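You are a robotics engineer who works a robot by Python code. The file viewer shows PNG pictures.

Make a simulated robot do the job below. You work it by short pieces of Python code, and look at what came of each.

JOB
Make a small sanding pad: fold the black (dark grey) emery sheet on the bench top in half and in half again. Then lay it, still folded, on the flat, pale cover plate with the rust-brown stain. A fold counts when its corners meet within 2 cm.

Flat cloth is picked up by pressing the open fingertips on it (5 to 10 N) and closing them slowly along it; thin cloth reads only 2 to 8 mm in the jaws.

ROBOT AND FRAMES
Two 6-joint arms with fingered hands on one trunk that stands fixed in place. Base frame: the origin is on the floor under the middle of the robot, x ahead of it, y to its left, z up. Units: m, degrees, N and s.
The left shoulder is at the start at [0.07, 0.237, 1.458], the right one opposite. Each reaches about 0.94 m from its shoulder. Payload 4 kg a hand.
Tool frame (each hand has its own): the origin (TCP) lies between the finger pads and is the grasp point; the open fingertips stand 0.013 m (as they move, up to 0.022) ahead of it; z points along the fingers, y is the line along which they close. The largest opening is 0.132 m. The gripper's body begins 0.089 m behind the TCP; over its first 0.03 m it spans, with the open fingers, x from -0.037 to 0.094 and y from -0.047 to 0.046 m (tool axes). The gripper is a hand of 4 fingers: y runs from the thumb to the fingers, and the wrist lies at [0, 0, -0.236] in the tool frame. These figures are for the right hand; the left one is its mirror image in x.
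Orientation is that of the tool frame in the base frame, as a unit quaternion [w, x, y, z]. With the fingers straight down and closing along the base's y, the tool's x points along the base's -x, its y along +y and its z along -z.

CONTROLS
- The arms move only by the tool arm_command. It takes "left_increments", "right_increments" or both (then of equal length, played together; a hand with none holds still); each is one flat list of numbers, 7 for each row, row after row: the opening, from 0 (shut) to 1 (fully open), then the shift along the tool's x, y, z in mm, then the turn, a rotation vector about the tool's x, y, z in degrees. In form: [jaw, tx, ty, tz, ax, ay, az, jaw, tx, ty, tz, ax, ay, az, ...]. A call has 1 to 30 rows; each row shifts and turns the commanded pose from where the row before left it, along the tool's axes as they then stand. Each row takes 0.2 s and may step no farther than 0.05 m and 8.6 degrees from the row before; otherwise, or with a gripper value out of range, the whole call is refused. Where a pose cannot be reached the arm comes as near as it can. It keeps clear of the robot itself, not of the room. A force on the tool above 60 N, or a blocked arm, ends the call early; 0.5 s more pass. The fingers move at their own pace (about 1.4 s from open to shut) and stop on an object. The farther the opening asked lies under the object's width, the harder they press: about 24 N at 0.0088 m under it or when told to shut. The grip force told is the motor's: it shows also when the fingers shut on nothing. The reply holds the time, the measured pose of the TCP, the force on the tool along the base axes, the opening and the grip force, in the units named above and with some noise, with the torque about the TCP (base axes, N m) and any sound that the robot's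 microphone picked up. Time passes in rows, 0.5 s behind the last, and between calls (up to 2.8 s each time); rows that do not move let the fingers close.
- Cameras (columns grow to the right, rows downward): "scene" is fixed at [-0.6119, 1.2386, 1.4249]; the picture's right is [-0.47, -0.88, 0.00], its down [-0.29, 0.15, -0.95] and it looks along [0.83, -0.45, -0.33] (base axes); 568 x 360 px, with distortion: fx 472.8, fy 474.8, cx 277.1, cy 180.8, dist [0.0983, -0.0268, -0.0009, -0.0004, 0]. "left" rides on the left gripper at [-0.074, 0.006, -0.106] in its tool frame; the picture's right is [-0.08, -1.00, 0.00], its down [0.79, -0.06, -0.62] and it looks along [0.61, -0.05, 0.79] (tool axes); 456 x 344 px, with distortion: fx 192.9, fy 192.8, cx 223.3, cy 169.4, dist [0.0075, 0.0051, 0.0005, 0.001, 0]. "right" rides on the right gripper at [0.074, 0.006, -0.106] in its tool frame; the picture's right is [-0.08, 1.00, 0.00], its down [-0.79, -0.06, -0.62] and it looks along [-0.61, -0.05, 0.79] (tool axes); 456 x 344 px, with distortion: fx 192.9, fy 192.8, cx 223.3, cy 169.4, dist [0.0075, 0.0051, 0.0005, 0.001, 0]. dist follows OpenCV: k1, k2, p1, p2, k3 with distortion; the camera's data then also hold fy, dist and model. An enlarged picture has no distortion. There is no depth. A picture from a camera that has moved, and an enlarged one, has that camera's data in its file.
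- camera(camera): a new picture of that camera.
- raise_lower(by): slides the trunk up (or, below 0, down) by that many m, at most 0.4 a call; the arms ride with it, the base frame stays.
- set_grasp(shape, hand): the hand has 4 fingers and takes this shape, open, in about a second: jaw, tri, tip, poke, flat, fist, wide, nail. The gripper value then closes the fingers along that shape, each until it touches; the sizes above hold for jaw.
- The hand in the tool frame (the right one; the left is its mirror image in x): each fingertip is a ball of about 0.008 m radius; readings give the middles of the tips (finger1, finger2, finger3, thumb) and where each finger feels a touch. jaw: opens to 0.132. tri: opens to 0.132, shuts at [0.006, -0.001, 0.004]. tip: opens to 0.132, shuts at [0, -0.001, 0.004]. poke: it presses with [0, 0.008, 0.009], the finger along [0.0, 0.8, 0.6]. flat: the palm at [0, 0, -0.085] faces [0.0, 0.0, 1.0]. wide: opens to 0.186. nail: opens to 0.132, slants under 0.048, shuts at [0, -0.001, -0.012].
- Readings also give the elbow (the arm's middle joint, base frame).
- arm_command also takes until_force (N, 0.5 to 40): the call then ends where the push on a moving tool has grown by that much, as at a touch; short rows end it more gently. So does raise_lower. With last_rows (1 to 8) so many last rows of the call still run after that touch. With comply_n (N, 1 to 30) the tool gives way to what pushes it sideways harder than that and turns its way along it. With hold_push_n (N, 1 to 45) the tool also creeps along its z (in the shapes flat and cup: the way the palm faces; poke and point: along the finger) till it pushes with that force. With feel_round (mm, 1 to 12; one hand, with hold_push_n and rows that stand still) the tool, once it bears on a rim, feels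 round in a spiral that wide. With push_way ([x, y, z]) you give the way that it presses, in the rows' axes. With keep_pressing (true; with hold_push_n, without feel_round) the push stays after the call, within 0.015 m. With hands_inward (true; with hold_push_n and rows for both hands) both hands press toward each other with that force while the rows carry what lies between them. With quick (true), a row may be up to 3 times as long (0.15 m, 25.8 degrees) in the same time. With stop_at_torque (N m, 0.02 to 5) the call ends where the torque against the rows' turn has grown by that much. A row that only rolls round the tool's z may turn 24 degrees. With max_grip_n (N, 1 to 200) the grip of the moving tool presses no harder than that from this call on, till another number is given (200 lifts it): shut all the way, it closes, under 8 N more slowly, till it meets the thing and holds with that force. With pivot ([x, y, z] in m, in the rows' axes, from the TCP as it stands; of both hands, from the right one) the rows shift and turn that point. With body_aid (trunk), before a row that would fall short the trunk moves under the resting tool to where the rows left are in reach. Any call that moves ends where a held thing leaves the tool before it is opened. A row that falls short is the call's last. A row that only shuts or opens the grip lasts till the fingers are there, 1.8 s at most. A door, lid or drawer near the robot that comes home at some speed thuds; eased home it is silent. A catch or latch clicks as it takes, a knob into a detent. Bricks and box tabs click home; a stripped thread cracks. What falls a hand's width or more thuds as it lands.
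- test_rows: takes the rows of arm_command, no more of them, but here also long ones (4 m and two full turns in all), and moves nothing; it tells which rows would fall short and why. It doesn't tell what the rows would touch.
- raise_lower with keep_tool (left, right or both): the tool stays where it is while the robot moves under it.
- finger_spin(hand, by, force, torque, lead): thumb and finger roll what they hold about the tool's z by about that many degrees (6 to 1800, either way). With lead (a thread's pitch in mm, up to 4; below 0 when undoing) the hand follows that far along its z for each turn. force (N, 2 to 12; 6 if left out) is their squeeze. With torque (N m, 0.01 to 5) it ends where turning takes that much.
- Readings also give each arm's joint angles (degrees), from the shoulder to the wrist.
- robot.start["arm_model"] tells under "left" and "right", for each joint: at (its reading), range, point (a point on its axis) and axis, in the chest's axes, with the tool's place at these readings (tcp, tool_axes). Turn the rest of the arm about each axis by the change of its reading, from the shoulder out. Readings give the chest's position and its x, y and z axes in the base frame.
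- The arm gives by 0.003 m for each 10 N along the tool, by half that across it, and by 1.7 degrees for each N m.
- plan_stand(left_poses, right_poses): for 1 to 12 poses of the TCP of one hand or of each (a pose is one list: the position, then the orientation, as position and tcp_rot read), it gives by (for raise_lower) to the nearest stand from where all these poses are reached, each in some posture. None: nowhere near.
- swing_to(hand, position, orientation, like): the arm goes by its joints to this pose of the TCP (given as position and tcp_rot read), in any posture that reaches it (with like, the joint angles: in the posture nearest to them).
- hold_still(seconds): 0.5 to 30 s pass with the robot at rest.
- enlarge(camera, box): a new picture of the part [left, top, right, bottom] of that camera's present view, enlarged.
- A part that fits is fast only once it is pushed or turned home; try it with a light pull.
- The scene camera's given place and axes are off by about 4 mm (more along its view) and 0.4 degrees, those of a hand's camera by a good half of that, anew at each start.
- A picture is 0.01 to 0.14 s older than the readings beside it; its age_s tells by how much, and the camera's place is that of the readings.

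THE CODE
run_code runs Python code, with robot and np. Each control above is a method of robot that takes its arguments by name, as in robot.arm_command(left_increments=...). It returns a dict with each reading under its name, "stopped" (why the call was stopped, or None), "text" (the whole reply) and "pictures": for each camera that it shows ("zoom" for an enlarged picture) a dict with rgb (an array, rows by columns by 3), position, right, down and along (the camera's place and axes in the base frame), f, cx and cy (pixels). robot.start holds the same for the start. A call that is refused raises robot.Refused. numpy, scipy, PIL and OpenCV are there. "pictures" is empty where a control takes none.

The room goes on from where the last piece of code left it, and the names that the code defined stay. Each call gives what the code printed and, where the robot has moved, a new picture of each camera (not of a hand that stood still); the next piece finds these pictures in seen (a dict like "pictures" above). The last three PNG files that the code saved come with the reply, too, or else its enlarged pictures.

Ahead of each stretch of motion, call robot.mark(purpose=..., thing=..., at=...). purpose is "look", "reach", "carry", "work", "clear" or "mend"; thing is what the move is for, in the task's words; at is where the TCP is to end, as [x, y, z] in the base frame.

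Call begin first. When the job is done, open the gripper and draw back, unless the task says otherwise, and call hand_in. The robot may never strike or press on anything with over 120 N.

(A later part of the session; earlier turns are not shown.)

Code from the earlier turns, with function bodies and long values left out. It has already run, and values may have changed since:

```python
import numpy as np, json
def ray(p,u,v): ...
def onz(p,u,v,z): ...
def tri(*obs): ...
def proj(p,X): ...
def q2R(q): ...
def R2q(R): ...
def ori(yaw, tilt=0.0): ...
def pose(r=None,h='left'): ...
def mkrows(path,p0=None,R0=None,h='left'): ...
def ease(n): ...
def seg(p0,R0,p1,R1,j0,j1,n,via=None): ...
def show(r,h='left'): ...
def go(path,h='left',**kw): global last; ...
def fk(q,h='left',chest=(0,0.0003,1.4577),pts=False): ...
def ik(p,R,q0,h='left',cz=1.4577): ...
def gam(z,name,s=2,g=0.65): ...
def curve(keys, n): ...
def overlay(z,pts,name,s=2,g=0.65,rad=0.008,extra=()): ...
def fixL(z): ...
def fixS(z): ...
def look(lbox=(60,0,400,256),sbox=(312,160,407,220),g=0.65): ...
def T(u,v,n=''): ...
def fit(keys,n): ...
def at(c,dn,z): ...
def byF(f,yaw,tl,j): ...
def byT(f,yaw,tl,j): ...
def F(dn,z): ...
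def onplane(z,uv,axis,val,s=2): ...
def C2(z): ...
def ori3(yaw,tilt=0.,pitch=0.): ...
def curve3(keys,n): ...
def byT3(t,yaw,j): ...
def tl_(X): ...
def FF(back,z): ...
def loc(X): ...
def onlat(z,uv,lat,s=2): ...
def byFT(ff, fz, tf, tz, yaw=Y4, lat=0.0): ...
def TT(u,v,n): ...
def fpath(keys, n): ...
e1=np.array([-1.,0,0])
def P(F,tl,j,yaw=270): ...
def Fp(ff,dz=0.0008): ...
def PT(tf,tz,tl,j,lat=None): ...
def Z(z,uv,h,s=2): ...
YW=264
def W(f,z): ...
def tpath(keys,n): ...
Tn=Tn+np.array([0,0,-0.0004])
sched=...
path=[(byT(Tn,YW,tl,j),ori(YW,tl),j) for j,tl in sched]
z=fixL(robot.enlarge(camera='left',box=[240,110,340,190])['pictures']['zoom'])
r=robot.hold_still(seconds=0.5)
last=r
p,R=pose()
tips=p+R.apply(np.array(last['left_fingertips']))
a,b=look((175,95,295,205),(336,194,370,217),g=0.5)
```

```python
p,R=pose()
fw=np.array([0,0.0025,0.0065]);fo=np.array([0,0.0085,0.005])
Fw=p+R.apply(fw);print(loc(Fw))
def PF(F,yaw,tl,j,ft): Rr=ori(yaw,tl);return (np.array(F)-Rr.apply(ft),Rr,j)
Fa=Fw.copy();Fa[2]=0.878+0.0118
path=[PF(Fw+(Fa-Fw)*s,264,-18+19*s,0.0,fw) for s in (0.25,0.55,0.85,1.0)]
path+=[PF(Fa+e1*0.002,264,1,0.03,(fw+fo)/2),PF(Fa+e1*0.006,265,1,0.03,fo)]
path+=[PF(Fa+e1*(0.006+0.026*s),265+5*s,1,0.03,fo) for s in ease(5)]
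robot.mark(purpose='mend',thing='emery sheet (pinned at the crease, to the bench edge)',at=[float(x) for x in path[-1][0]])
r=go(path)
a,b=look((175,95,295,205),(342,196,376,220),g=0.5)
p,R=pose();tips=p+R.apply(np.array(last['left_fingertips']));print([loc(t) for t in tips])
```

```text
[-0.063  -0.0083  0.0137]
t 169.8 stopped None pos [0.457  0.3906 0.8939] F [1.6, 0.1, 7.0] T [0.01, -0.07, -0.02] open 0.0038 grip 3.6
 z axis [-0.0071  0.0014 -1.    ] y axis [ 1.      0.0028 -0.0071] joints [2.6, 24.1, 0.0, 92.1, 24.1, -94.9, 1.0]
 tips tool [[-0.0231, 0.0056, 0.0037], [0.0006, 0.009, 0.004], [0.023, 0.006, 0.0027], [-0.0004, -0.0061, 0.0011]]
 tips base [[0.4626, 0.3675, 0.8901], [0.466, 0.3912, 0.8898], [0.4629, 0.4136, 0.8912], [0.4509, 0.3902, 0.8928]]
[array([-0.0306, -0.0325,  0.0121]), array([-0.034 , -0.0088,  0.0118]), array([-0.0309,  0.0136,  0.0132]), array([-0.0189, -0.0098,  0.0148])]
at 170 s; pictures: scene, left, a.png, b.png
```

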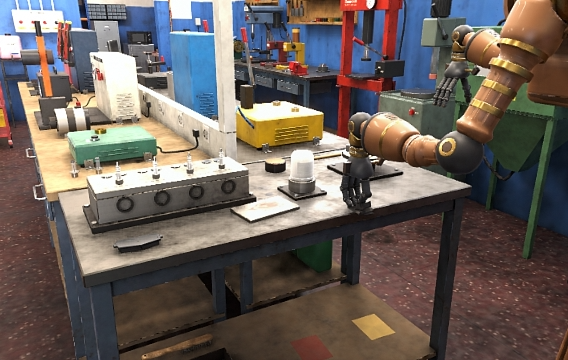

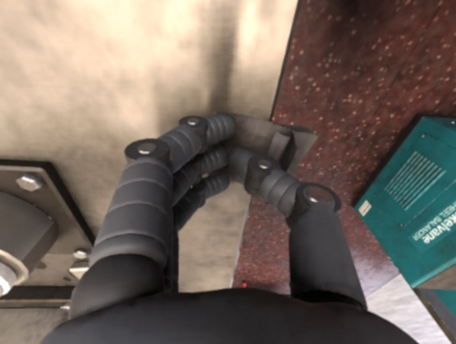

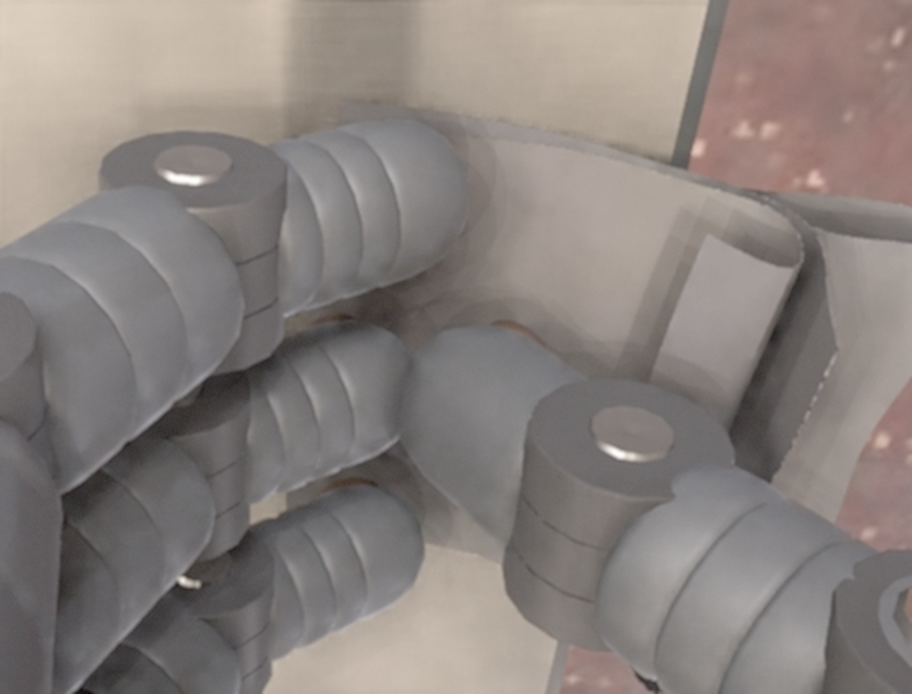

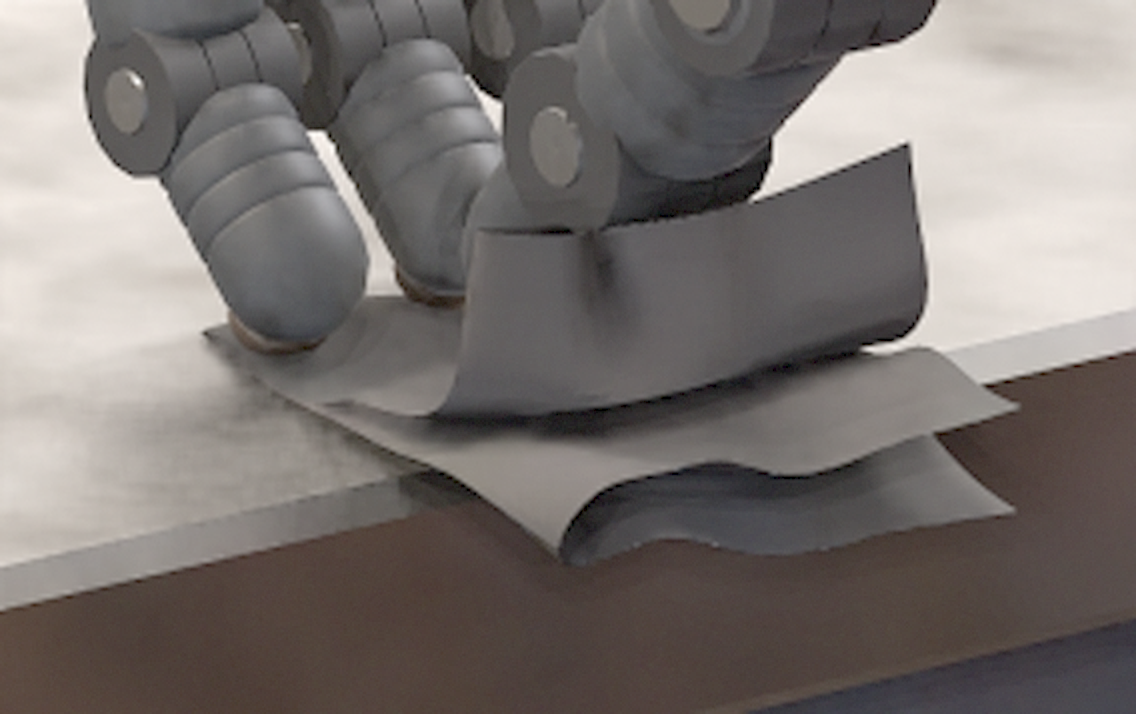

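```python
TT((836,352),(909,143),'R corner')
TT((826,237),(922,330),'R hinge')
print('crease open',Z(a,(336,117),0.003),Z(a,(336,117),0.005),'crease spine',onlat(b,(203,333),0.018),onlat(b,(203,333),0.020),'spine edge',Z(a,(450,550),0.003))
for n,uv in dict(e1=(520,138),e2=(600,155),e3=(680,176),e4=(750,198),h1=(785,220),h2=(803,252),h3=(790,266),tip=(708,235)).items():
    print(n,[onlat(a,uv,l).tolist() for l in (-0.0345,-0.0355,-0.0365)])
print('L tip mid',[Z(a,(652,380),h) for h in (0.008,0.012,0.016)])
print('thumb',Z(a,(480,405),0.014),'f2',Z(a,(335,400),0.012),'f1',Z(a,(390,198),0.012))
print('spine hinge',onlat(b,(440,413),0.020),'spine tip',onlat(b,(478,230),0.020))
z=fixL(robot.enlarge(camera='left',box=[240,110,320,175])['pictures']['zoom']);gam(z,'c.png',g=0.45)
```

```text
R corner [0.4232 0.3699 0.9079] loc [ 0.0088 -0.0301  0.0299] err 0.0
R hinge [0.4194 0.3688 0.8888] loc [ 0.0126 -0.0312  0.0108] err 0.0007
crease open [-0.0366 -0.0372  0.003 ] [-0.0366 -0.038   0.005 ] crease spine [-0.0418  0.018   0.0004] [-0.0392  0.02    0.0017] spine edge [-0.0185  0.0199  0.003 ]
e1 [[-0.0171, -0.0345, -0.0018], [-0.0175, -0.0355, 0.0006], [-0.0179, -0.0365, 0.0031]]
e2 [[-0.009, -0.0345, 0.0011], [-0.0095, -0.0355, 0.0035], [-0.01, -0.0365, 0.0058]]
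e3 [[-0.0013, -0.0345, 0.0049], [-0.002, -0.0355, 0.0072], [-0.0027, -0.0365, 0.0095]]
e4 [[0.005, -0.0345, 0.0089], [0.0042, -0.0355, 0.0112], [0.0034, -0.0365, 0.0134]]
h1 [[0.0074, -0.0345, 0.0134], [0.0065, -0.0355, 0.0155], [0.0056, -0.0365, 0.0176]]
h2 [[0.0073, -0.0345, 0.0199], [0.0064, -0.0355, 0.0219], [0.0056, -0.0365, 0.0238]]
h3 [[0.0053, -0.0345, 0.0228], [0.0044, -0.0355, 0.0247], [0.0036, -0.0365, 0.0267]]
tip [[-0.0012, -0.0345, 0.0178], [-0.0019, -0.0355, 0.0198], [-0.0026, -0.0365, 0.0218]]
L tip mid [array([ 0.0003, -0.0116,  0.008 ]), array([-0.001 , -0.0142,  0.012 ]), array([-0.0023, -0.0168,  0.016 ])]
thumb [-0.0194 -0.011   0.014 ] f2 [-0.0349 -0.009   0.012 ] f1 [-0.0309 -0.0332  0.012 ]
spine hinge [0.0002 0.02   0.0073] spine tip [0.0045 0.02   0.0285]
at 170 s; pictures: c.png
```

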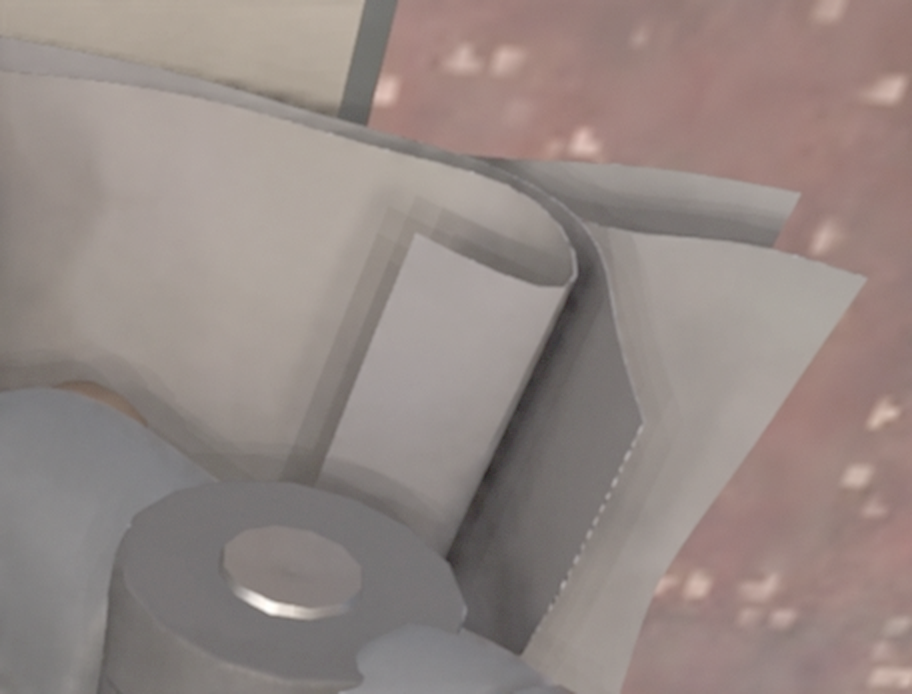

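```python
p,R=pose()
def ft(j): return np.array([0,j*0.066+0.0065,0.0042])
Fb=p+R.apply(ft(0.03));print(loc(Fb))
sched=[(0.06,1,0.002),(0.09,3,0.004),(0.12,6.5,0.004),(0.15,9.5,0.004),(0.18,10.5,0.004),(0.21,9.5,0.004)]
path=[PF(Fb+e1*d,270,tl,j,ft(j)) for j,tl,d in sched]
robot.mark(purpose='mend',thing='emery sheet (wipe the upper curl open)',at=[float(x) for x in path[-1][0]])
r=go(path)
a,b=look((175,95,305,205),(344,197,378,221),g=0.5)
p,R=pose();tips=p+R.apply(np.array(last['left_fingertips']));print([loc(t) for t in tips])
```

```text
[-0.0335 -0.0094  0.0116]
t 171.8 stopped None pos [0.4421 0.3909 0.8988] F [-1.3, 0.9, 9.5] T [0.05, -0.16, 0.02] open 0.0329 grip 9.2
 z axis [-0.1622 -0.0015 -0.9868] y axis [ 0.9868  0.0013 -0.1622] joints [6.4, 22.7, 0.0, 88.2, 22.6, -104.1, -0.6]
 tips tool [[-0.0229, 0.0259, 0.0053], [-0.0005, 0.024, 0.0043], [0.0224, 0.023, 0.0038], [0.0002, -0.0228, 0.0032]]
 tips base [[0.4668, 0.368, 0.8894], [0.4651, 0.3904, 0.8907], [0.4641, 0.4133, 0.8913], [0.4191, 0.3911, 0.8993]]
[array([-0.0348, -0.032 ,  0.0114]), array([-0.0331, -0.0096,  0.0127]), array([-0.0321,  0.0133,  0.0133]), array([ 0.0129, -0.0089,  0.0213])]
at 172 s; pictures: scene, left, a.png, b.png
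```

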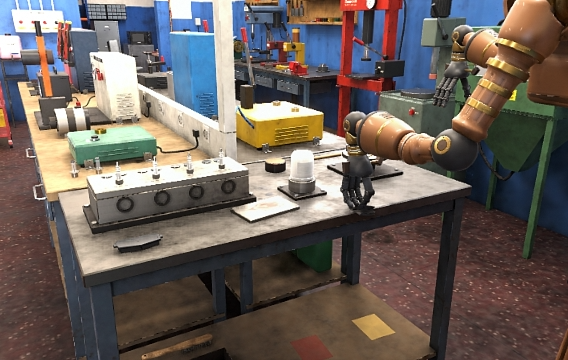

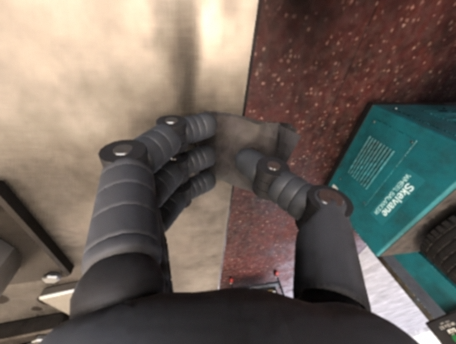

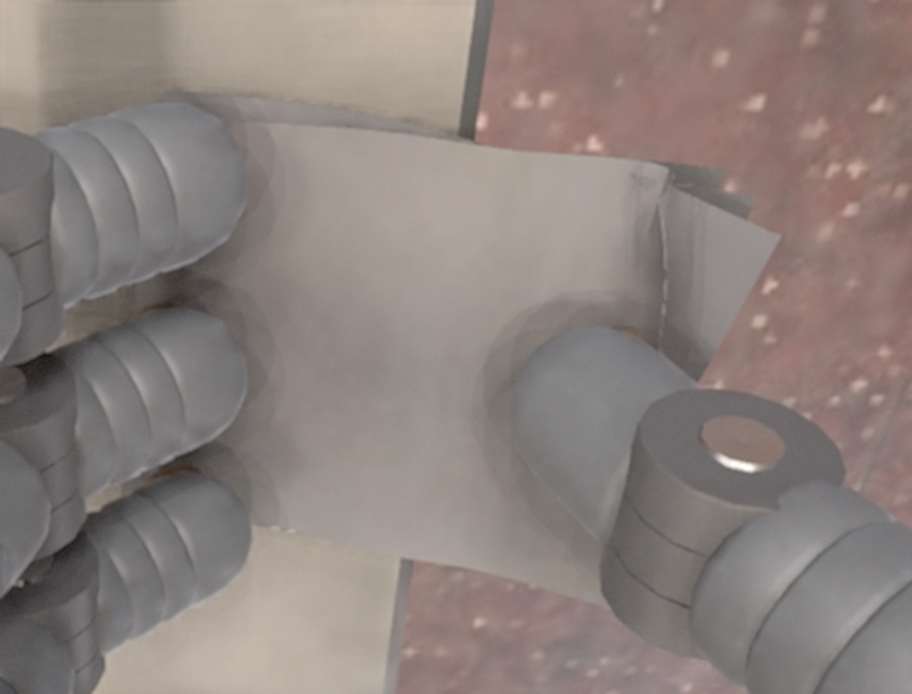

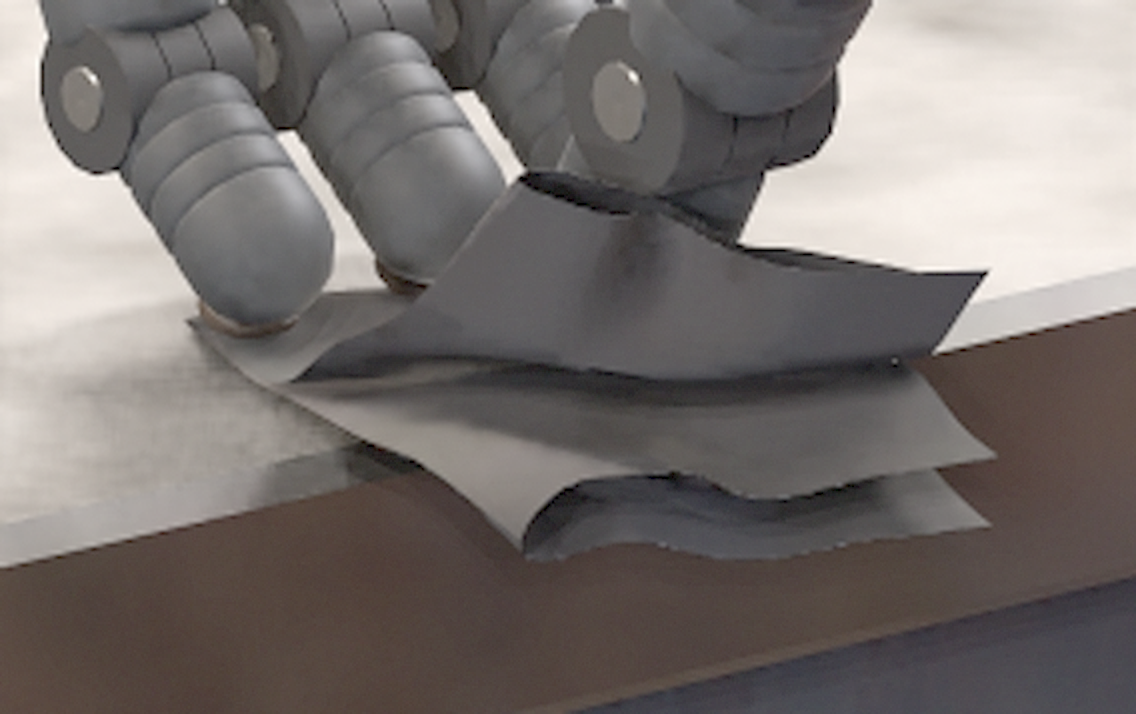

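```python
p,R=pose();Fc=p+R.apply(ft(0.21));print(loc(Fc))
zF=Fc[2]+0.0006;yF=Fc[1]
def FE(d,dz=0): return np.array([0.429-d*0.001,yF,zF+dz])   # d: mm beyond the bench's corner
def gpath(keys,n):
    from scipy.interpolate import PchipInterpolator
    K=np.array([list(k[0])+[k[1],k[2]] for k in keys],float)
    d=np.linalg.norm(np.diff(K[:,:3],axis=0),axis=1)+0.0007*np.abs(np.diff(K[:,3]))+0.03*np.abs(np.diff(K[:,4]))
    t=np.r_[0,np.cumsum(d)]/d.sum();f=PchipInterpolator(t,K,axis=0)
    return [PF(v[:3],270,v[3],float(v[4]),ft(v[4])) for v in f(np.clip(ease(n),0,1))]
path=gpath([(Fc,9.4,0.21),(FE(-21),0,0.21),(FE(-12.5),-18,0.21),(FE(-10),-42,0.21)],10)
m=np.array(mkrows(path)).reshape(-1,7);print(np.linalg.norm(m[:,4:],axis=1).max())
print(robot.test_rows(left_increments=mkrows(path))['text'])
robot.mark(purpose='mend',thing='emery sheet (bend the kink out over the edge)',at=[float(x) for x in path[-1][0]])
r=go(path)
a,b=look((175,95,305,205),(346,199,380,225),g=0.5)
p,R=pose();tips=p+R.apply(np.array(last['left_fingertips']));print([loc(t) for t in tips])
```

```text
[-0.0295 -0.0091  0.0134]
7.446176033528074
every row is in reach
left fingertips at the last pose, as now bent (base frame): [[0.436, 0.369, 0.886], [0.435, 0.392, 0.885], [0.434, 0.415, 0.884], [0.41, 0.391, 0.865]]
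t 175.2 stopped None pos [0.4197 0.3909 0.8799] F [-0.7, 1.1, 6.1] T [0.03, -0.16, 0.05] open 0.019 grip 0.1
 z axis [ 0.6637  0.0026 -0.748 ] y axis [ 0.748  -0.001   0.6637] joints [-30.2, 31.5, 0.0, 106.2, 17.2, -33.1, 15.6]
 tips tool [[-0.0231, 0.0192, 0.0048], [-0.0009, 0.0203, 0.0053], [0.0225, 0.0202, 0.0051], [0.0006, -0.0177, 0.0036]]
 tips base [[0.4373, 0.3678, 0.889], [0.4384, 0.39, 0.8894], [0.4382, 0.4134, 0.8896], [0.4089, 0.3915, 0.8655]]
[array([-0.0053, -0.0322,  0.011 ]), array([-0.0064, -0.01  ,  0.0114]), array([-0.0062,  0.0134,  0.0116]), array([ 0.0231, -0.0085, -0.0125])]
at 175 s; pictures: scene, left, a.png, b.png
```

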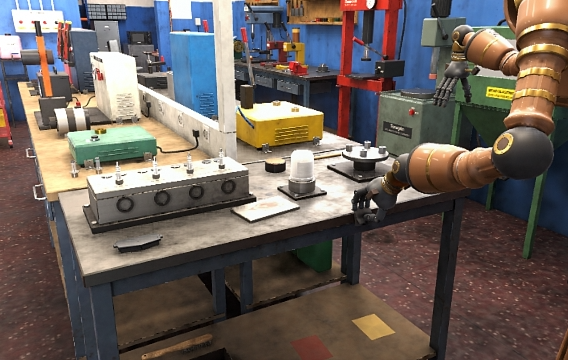

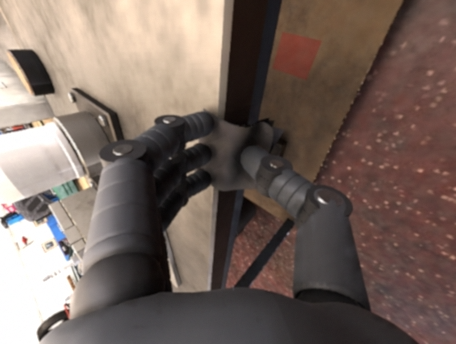

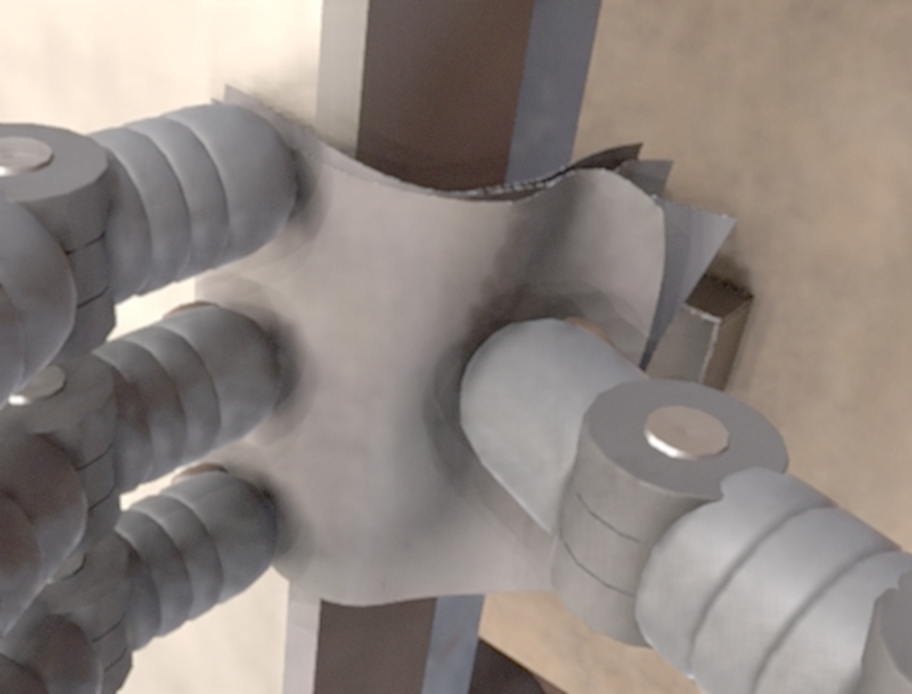

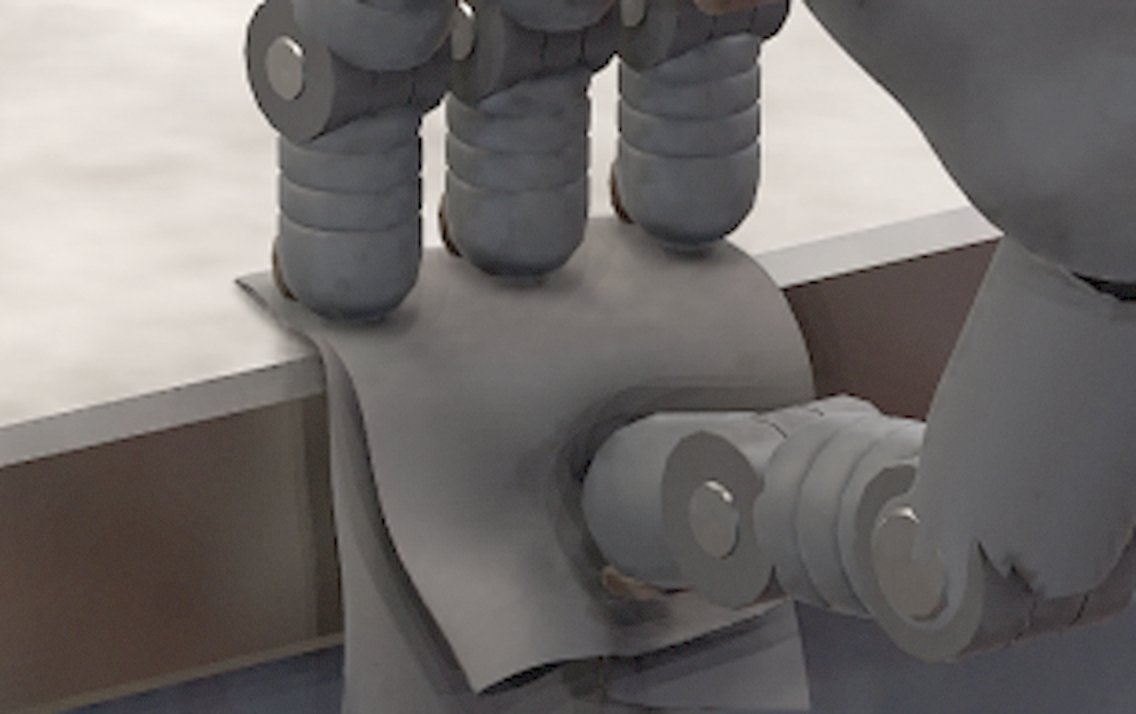

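```python
a,b=look((195,100,305,200),(346,204,386,236),g=0.5)
r=robot.camera(camera='left')
for n,uv in dict(c1=(700,300),).items(): pass
```

```text
at 175 s; pictures: a.png, b.png
```

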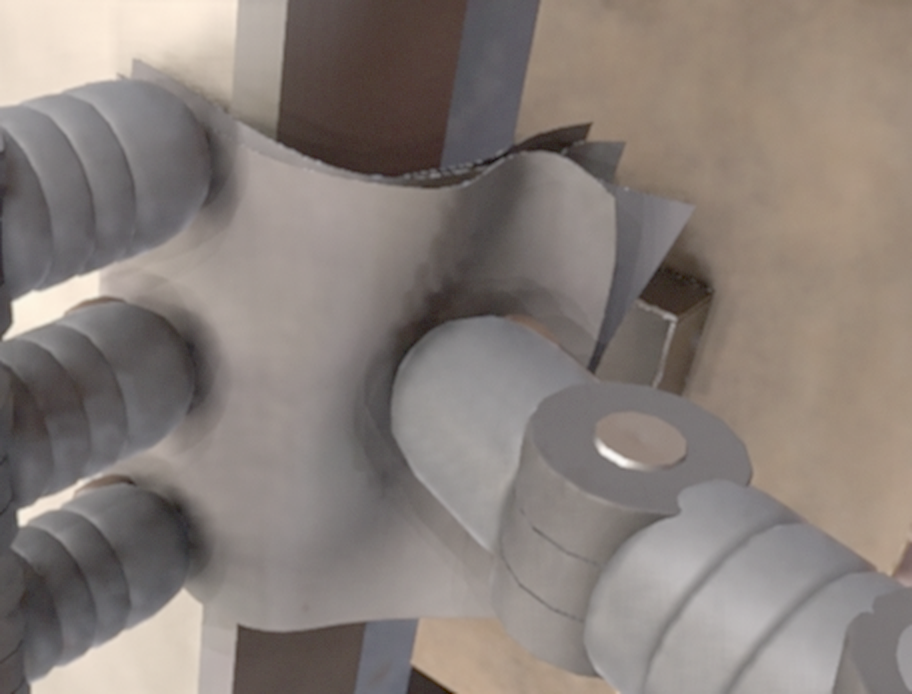

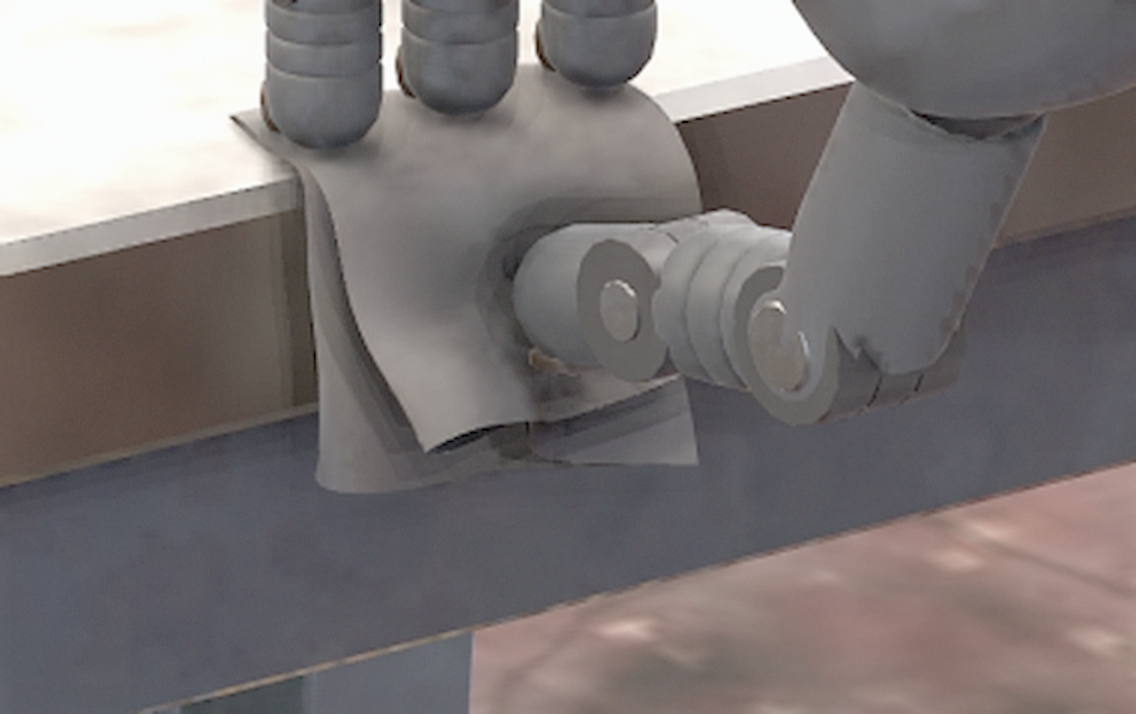

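```python
p,R=pose();Fd=p+R.apply(ft(0.21));print(loc(Fd))
zF=Fd[2]
sched=[(-13,-37,0.21),(-17,-32,0.235),(-23,-28,0.26),(-30,-25,0.285),(-37,-22.5,0.31),(-43,-20,0.335),(-48,-17,0.36),(-52,-13,0.385),(-54,-7,0.41),(-55,0,0.44),(-55,6,0.44),(-55,10,0.44)]
path=[PF(FE(d),270,tl,j,ft(j)) for d,tl,j in sched]
for q,(d,tl,j) in zip(path,sched): print(d,(loc(q[0]+q[1].apply([0,-j*0.066-0.009,0.003]))-[0.003,0,0]).round(4))
robot.mark(purpose='mend',thing='emery sheet (wipe the ends straight over the edge)',at=[float(x) for x in path[-1][0]])
r=go(path)
a,b=look((165,95,305,205),(338,195,374,221),g=0.5)
p,R=pose();tips=p+R.apply(np.array(last['left_fingertips']));print([loc(t) for t in tips])
```

```text
[-0.0057 -0.0091  0.0123]
-13 [ 0.0222 -0.0091 -0.0128]
-17 [ 0.0231 -0.0091 -0.0114]
-23 [ 0.0216 -0.0091 -0.0101]
-30 [ 0.0187 -0.0091 -0.0091]
-37 [ 0.0156 -0.0091 -0.0082]
-43 [ 0.0135 -0.0091 -0.007 ]
-48 [ 0.0126 -0.0091 -0.005 ]
-52 [ 0.0129 -0.0091 -0.0015]
-54 [ 0.0152 -0.0091  0.005 ]
-55 [ 0.0186 -0.0091  0.0135]
-55 [ 0.0181 -0.0091  0.0212]
-55 [ 0.0173 -0.0091  0.0262]
t 178.1 stopped None pos [0.452  0.3907 0.9   ] F [1.0, 0.9, 6.7] T [0.08, -0.28, 0.03] open 0.0591 grip 0.1
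 z axis [-0.1691 -0.006  -0.9856] y axis [ 0.9856  0.0037 -0.1691] joints [8.2, 22.3, 0.0, 86.3, 22.3, -104.5, -1.1]
 tips tool [[-0.0227, 0.037, 0.0056], [0.0004, 0.0388, 0.0047], [0.023, 0.0393, 0.0054], [0.0002, -0.0375, 0.0042]]
 tips base [[0.4876, 0.3681, 0.8883], [0.4894, 0.3912, 0.8888], [0.4897, 0.4138, 0.8879], [0.4143, 0.3907, 0.9022]]
  left_touch [[-0.0207, 0.0381, 0.0151], [0.0012, 0.04, 0.0137], [0.0258, 0.0393, 0.0133], None]
[array([-0.0556, -0.0319,  0.0103]), array([-0.0574, -0.0088,  0.0108]), array([-0.0577,  0.0138,  0.0099]), array([ 0.0177, -0.0093,  0.0242])]
at 179 s; pictures: scene, left, a.png, b.png
```

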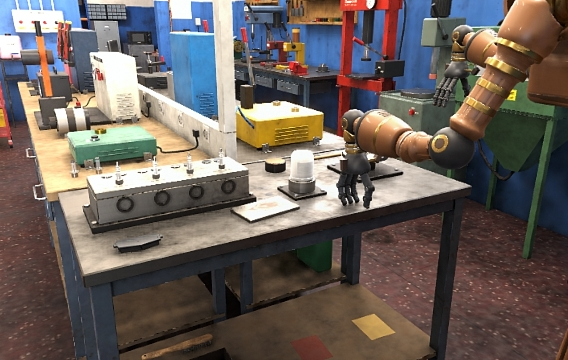

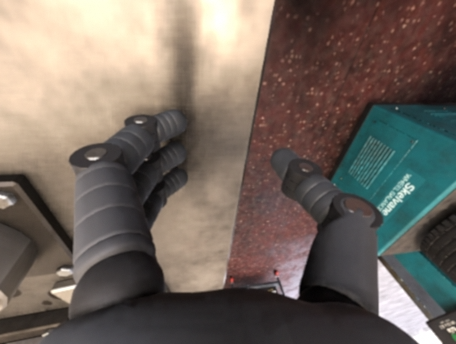

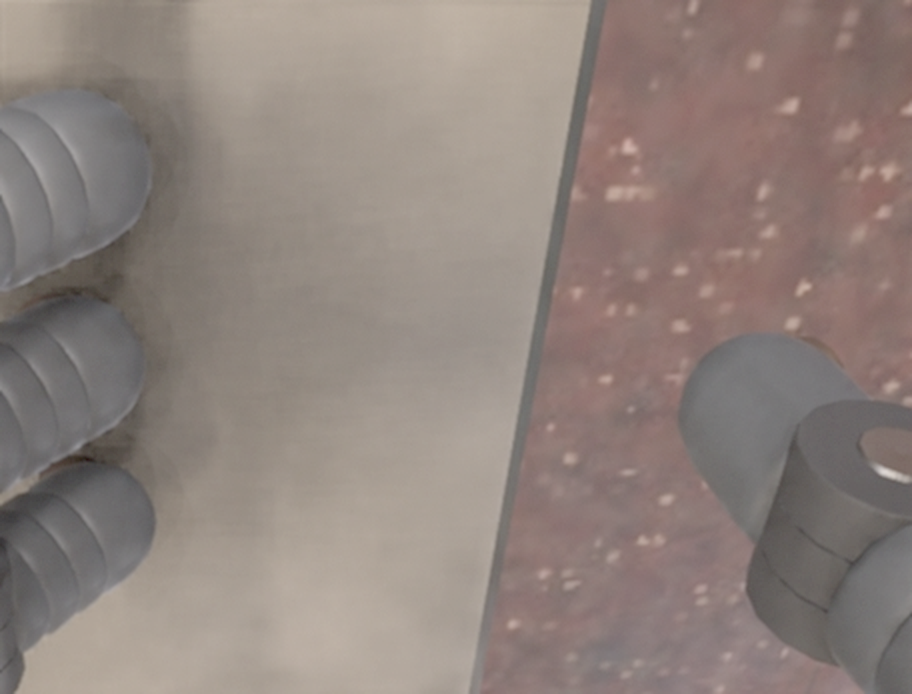

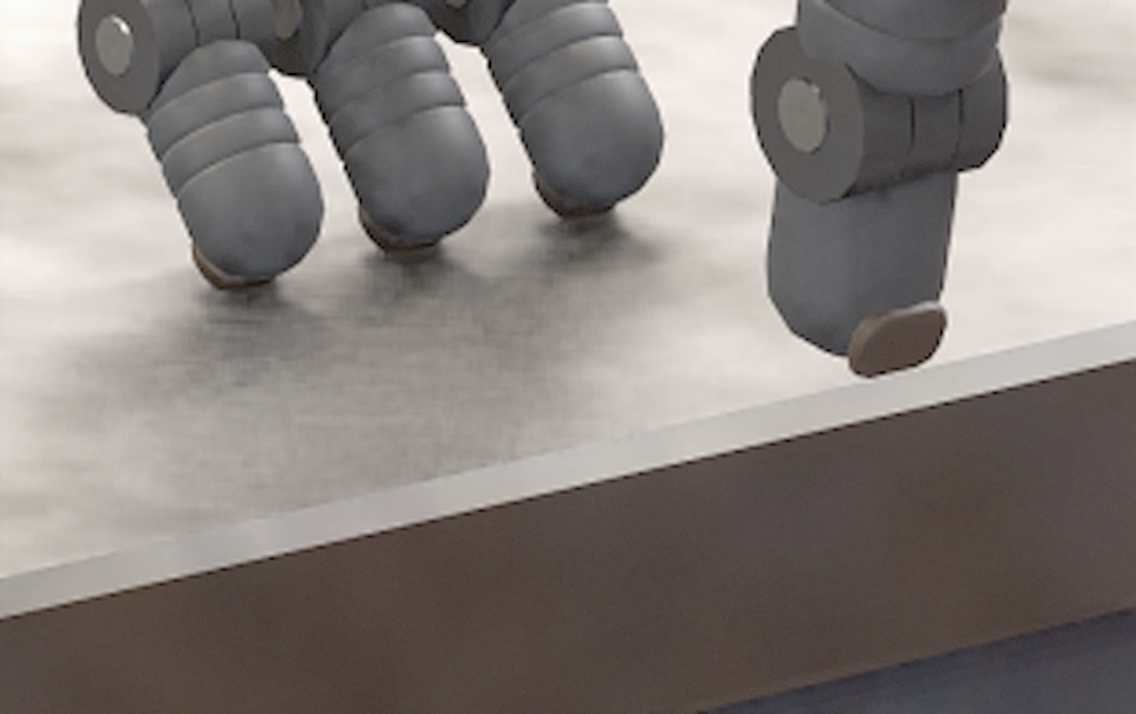

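```python
z1=fixS(robot.enlarge(camera='scene',box=[280,230,480,360])['pictures']['zoom']);gam(z1,'a.png',g=0.6)
z2=fixL(robot.camera(camera='left')['pictures']['left']);gam(z2,'b.png',g=0.6)
z3=robot.camera(camera='right')['pictures']['right'];gam(z3,'c.png',g=0.7)
print(last['text'])
for X in ([0.42,0.39,0],[0.35,0.39,0],[0.48,0.39,0.2]): print(X,proj(seen['scene'],X),proj(z2,X),proj(z3,X))
```

```text
time_s: 178.1
left_position: [0.452, 0.3907, 0.9]
left_tcp_rot: [-0.058, 0.703, 0.706, -0.062]
left_contact_force: [1.0, 0.9, 6.7]
left_ft_torque: [0.08, -0.28, 0.03]
left_opening: 0.0591
left_gripper_force: 0.1
left_shape: jaw
left_fingertips: [[-0.0227, 0.037, 0.0056], [0.0004, 0.0388, 0.0047], [0.023, 0.0393, 0.0054], [0.0002, -0.0375, 0.0042]]
left_touch: [[-0.0207, 0.0381, 0.0151], [0.0012, 0.04, 0.0137], [0.0258, 0.0393, 0.0133], -]
left_joint angles: [8.2, 22.3, 0.0, 86.3, 22.3, -104.5, -1.1]
left_elbow: [0.1484, 0.3742, 1.1339]
right_position: [0.6996, -0.2367, 1.1111]
right_tcp_rot: [0.0, 0.0, 1.0, 0.0]
right_contact_force: [0.3, 0.5, 0.0]
right_ft_torque: [0.02, 0.01, -0.01]
right_opening: 0.1321
right_gripper_force: 0.0
right_shape: jaw
right_fingertips: [[0.023, 0.0738, 0.0048], [0.0005, 0.0735, 0.0053], [-0.0229, 0.0744, 0.0051], [-0.0003, -0.075, 0.0041]]
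right_joint angles: [50.9, 0.0, 0.0, 59.9, 0.0, -110.9, -90.0]
right_elbow: [0.3682, -0.2382, 1.257]
left joints allow a turn about the tool's z of: [170.0, -170.0]
trunk travel left (down, up): [-0.94, 0.0]
chest position: [0.0005, 0.0001, 1.4564]
chest axes: [[1.0, 0.0, 0.0], [0.0, 1.0, 0.0003], [0.0, -0.0003, 1.0]]
[0.42, 0.39, 0] [352.0191 444.385 ] [196.583   37.6512] [372.9858 -66.0877]
[0.35, 0.39, 0] [364.6997 460.6271] [212.8682  38.981 ] [381.8369 -96.7914]
[0.48, 0.39, 0.2] [343.9419 385.1946] [182.3269  41.6076] [401.6036 -58.9251]
at 179 s; pictures: a.png, b.png, c.png
```

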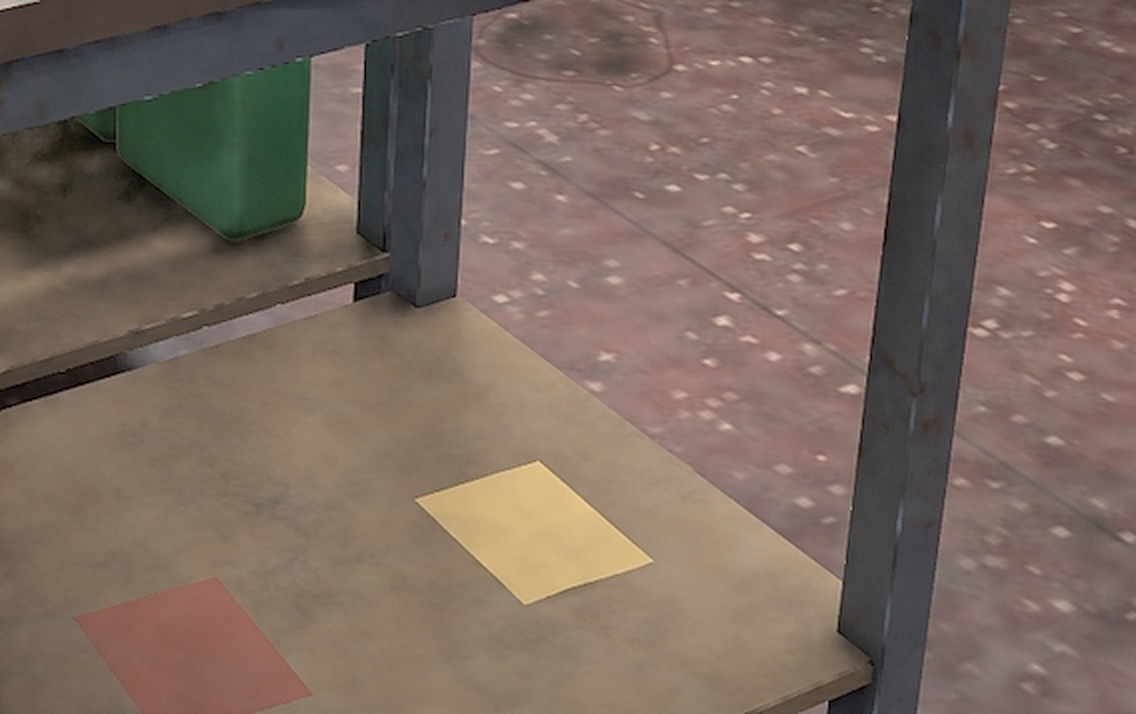

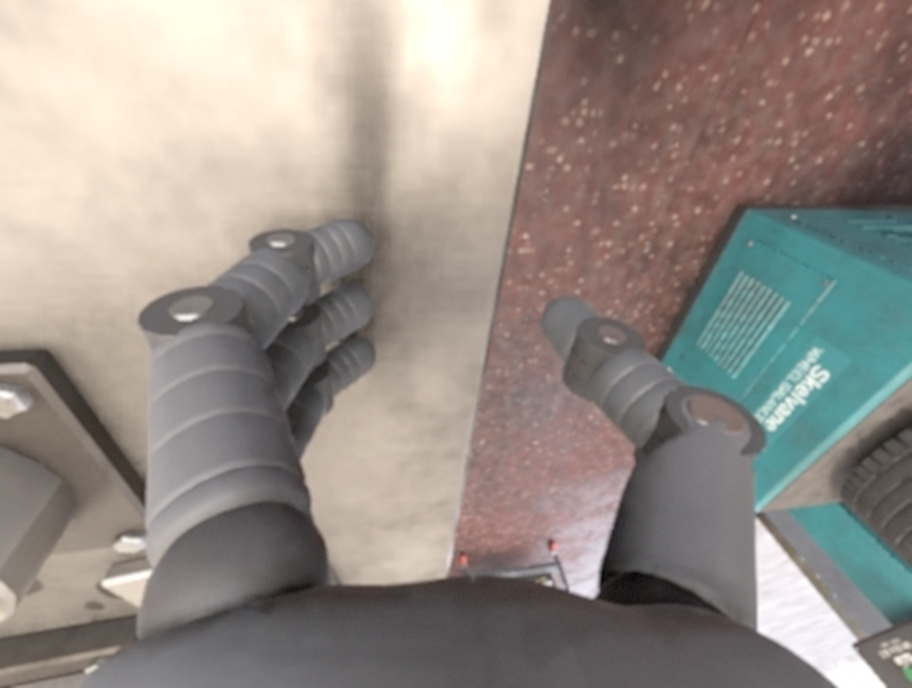

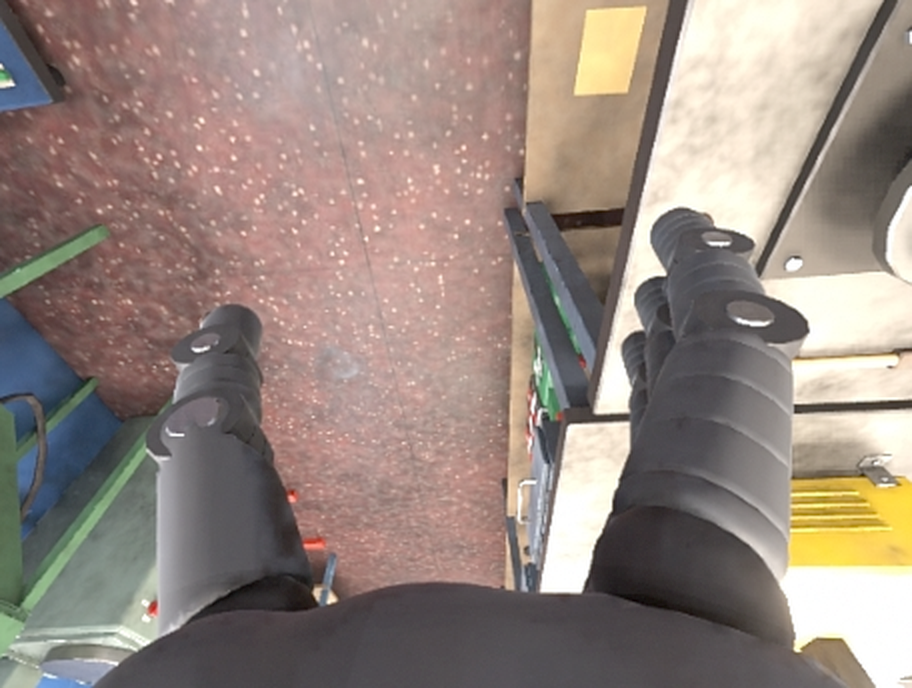

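```python
p,R=pose()
keys=[(p,270,9.8,0.44),((0.44,0.39,0.93),270,3,0.5),((0.38,0.39,0.945),270,-6,0.55),((0.31,0.39,0.94),270,-12,0.6)]
path=fit(keys,7)
print(robot.test_rows(left_increments=mkrows(path))['text'])
robot.mark(purpose='mend',thing='emery sheet (fallen off the bench)',at=[0.31,0.39,0.94])
r=go(path)
z2=fixL(robot.enlarge(camera='left',box=[130,0,330,150])['pictures']['zoom']);gam(z2,'a.png',g=0.6)
```

```text
every row is in reach
left fingertips at the last pose, as now bent (base frame): [[0.345, 0.368, 0.941], [0.346, 0.391, 0.941], [0.346, 0.414, 0.941], [0.271, 0.391, 0.927]]
t 180.7 stopped None pos [0.3082 0.3906 0.9371] F [-0.1, -0.2, 0.3] T [0.01, -0.05, 0.0] open 0.0782 grip 0.0
 z axis [ 0.2026 -0.0001 -0.9793] y axis [ 0.9793 -0.0014  0.2026] joints [-38.7, 55.3, 0.0, 125.3, 35.2, -65.2, 31.4]
 tips tool [[-0.0235, 0.0472, 0.0051], [-0.0004, 0.0469, 0.0047], [0.0232, 0.0472, 0.0061], [0.0002, -0.0489, 0.0033]]
 tips base [[0.3554, 0.367, 0.9417], [0.3551, 0.3901, 0.942], [0.3557, 0.4137, 0.9407], [0.261, 0.3909, 0.924]]
at 181 s; pictures: scene, left, a.png
```

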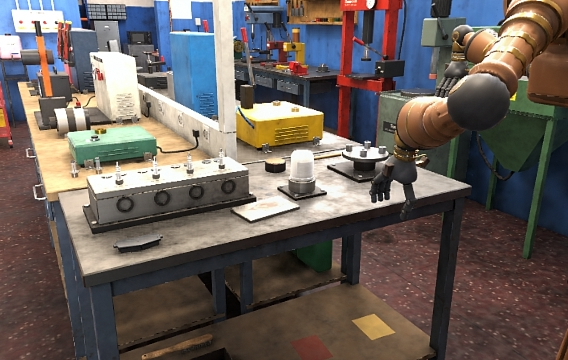

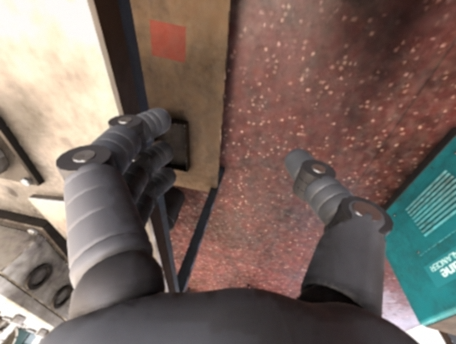

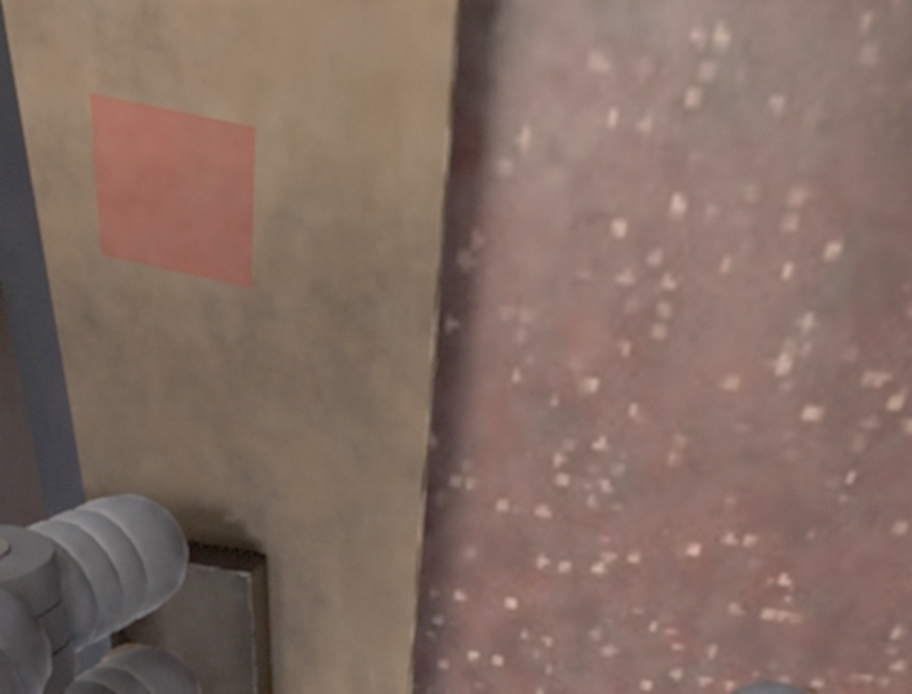

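```python
for n,box in zip('abc',([228,0,456,172],[150,130,330,300],[90,0,250,130])):
    z=fixL(robot.enlarge(camera='left',box=box)['pictures']['zoom']);gam(z,n+'.png',g=0.55)
zl=fixL(robot.camera(camera='left')['pictures']['left'])
for uv in ((232,0),(300,0),(455,0),(455,140),(222,180),(200,280),(300,280)): print(uv,onz(zl,*uv,0).round(2))
zs=fixS(robot.camera(camera='scene')['pictures']['scene'])
X,e=tri((zl,150,20),(zs,294,343));print(X,e)
```

```text
(232, 0) [0.48 0.26 0.  ]
(300, 0) [0.21 0.24 0.  ]
(455, 0) [-0.29  0.22  0.  ]
(455, 140) [-0.65  0.7   0.  ]
(222, 180) [0.45 1.24 0.  ]
(200, 280) [0.62 2.99 0.  ]
(300, 280) [-0.45  2.38  0.  ]
[0.825  0.3638 0.1102] [np.float64(0.027862602363885616), np.float64(0.027862602363885706)]
at 181 s; pictures: a.png, b.png, c.png
```

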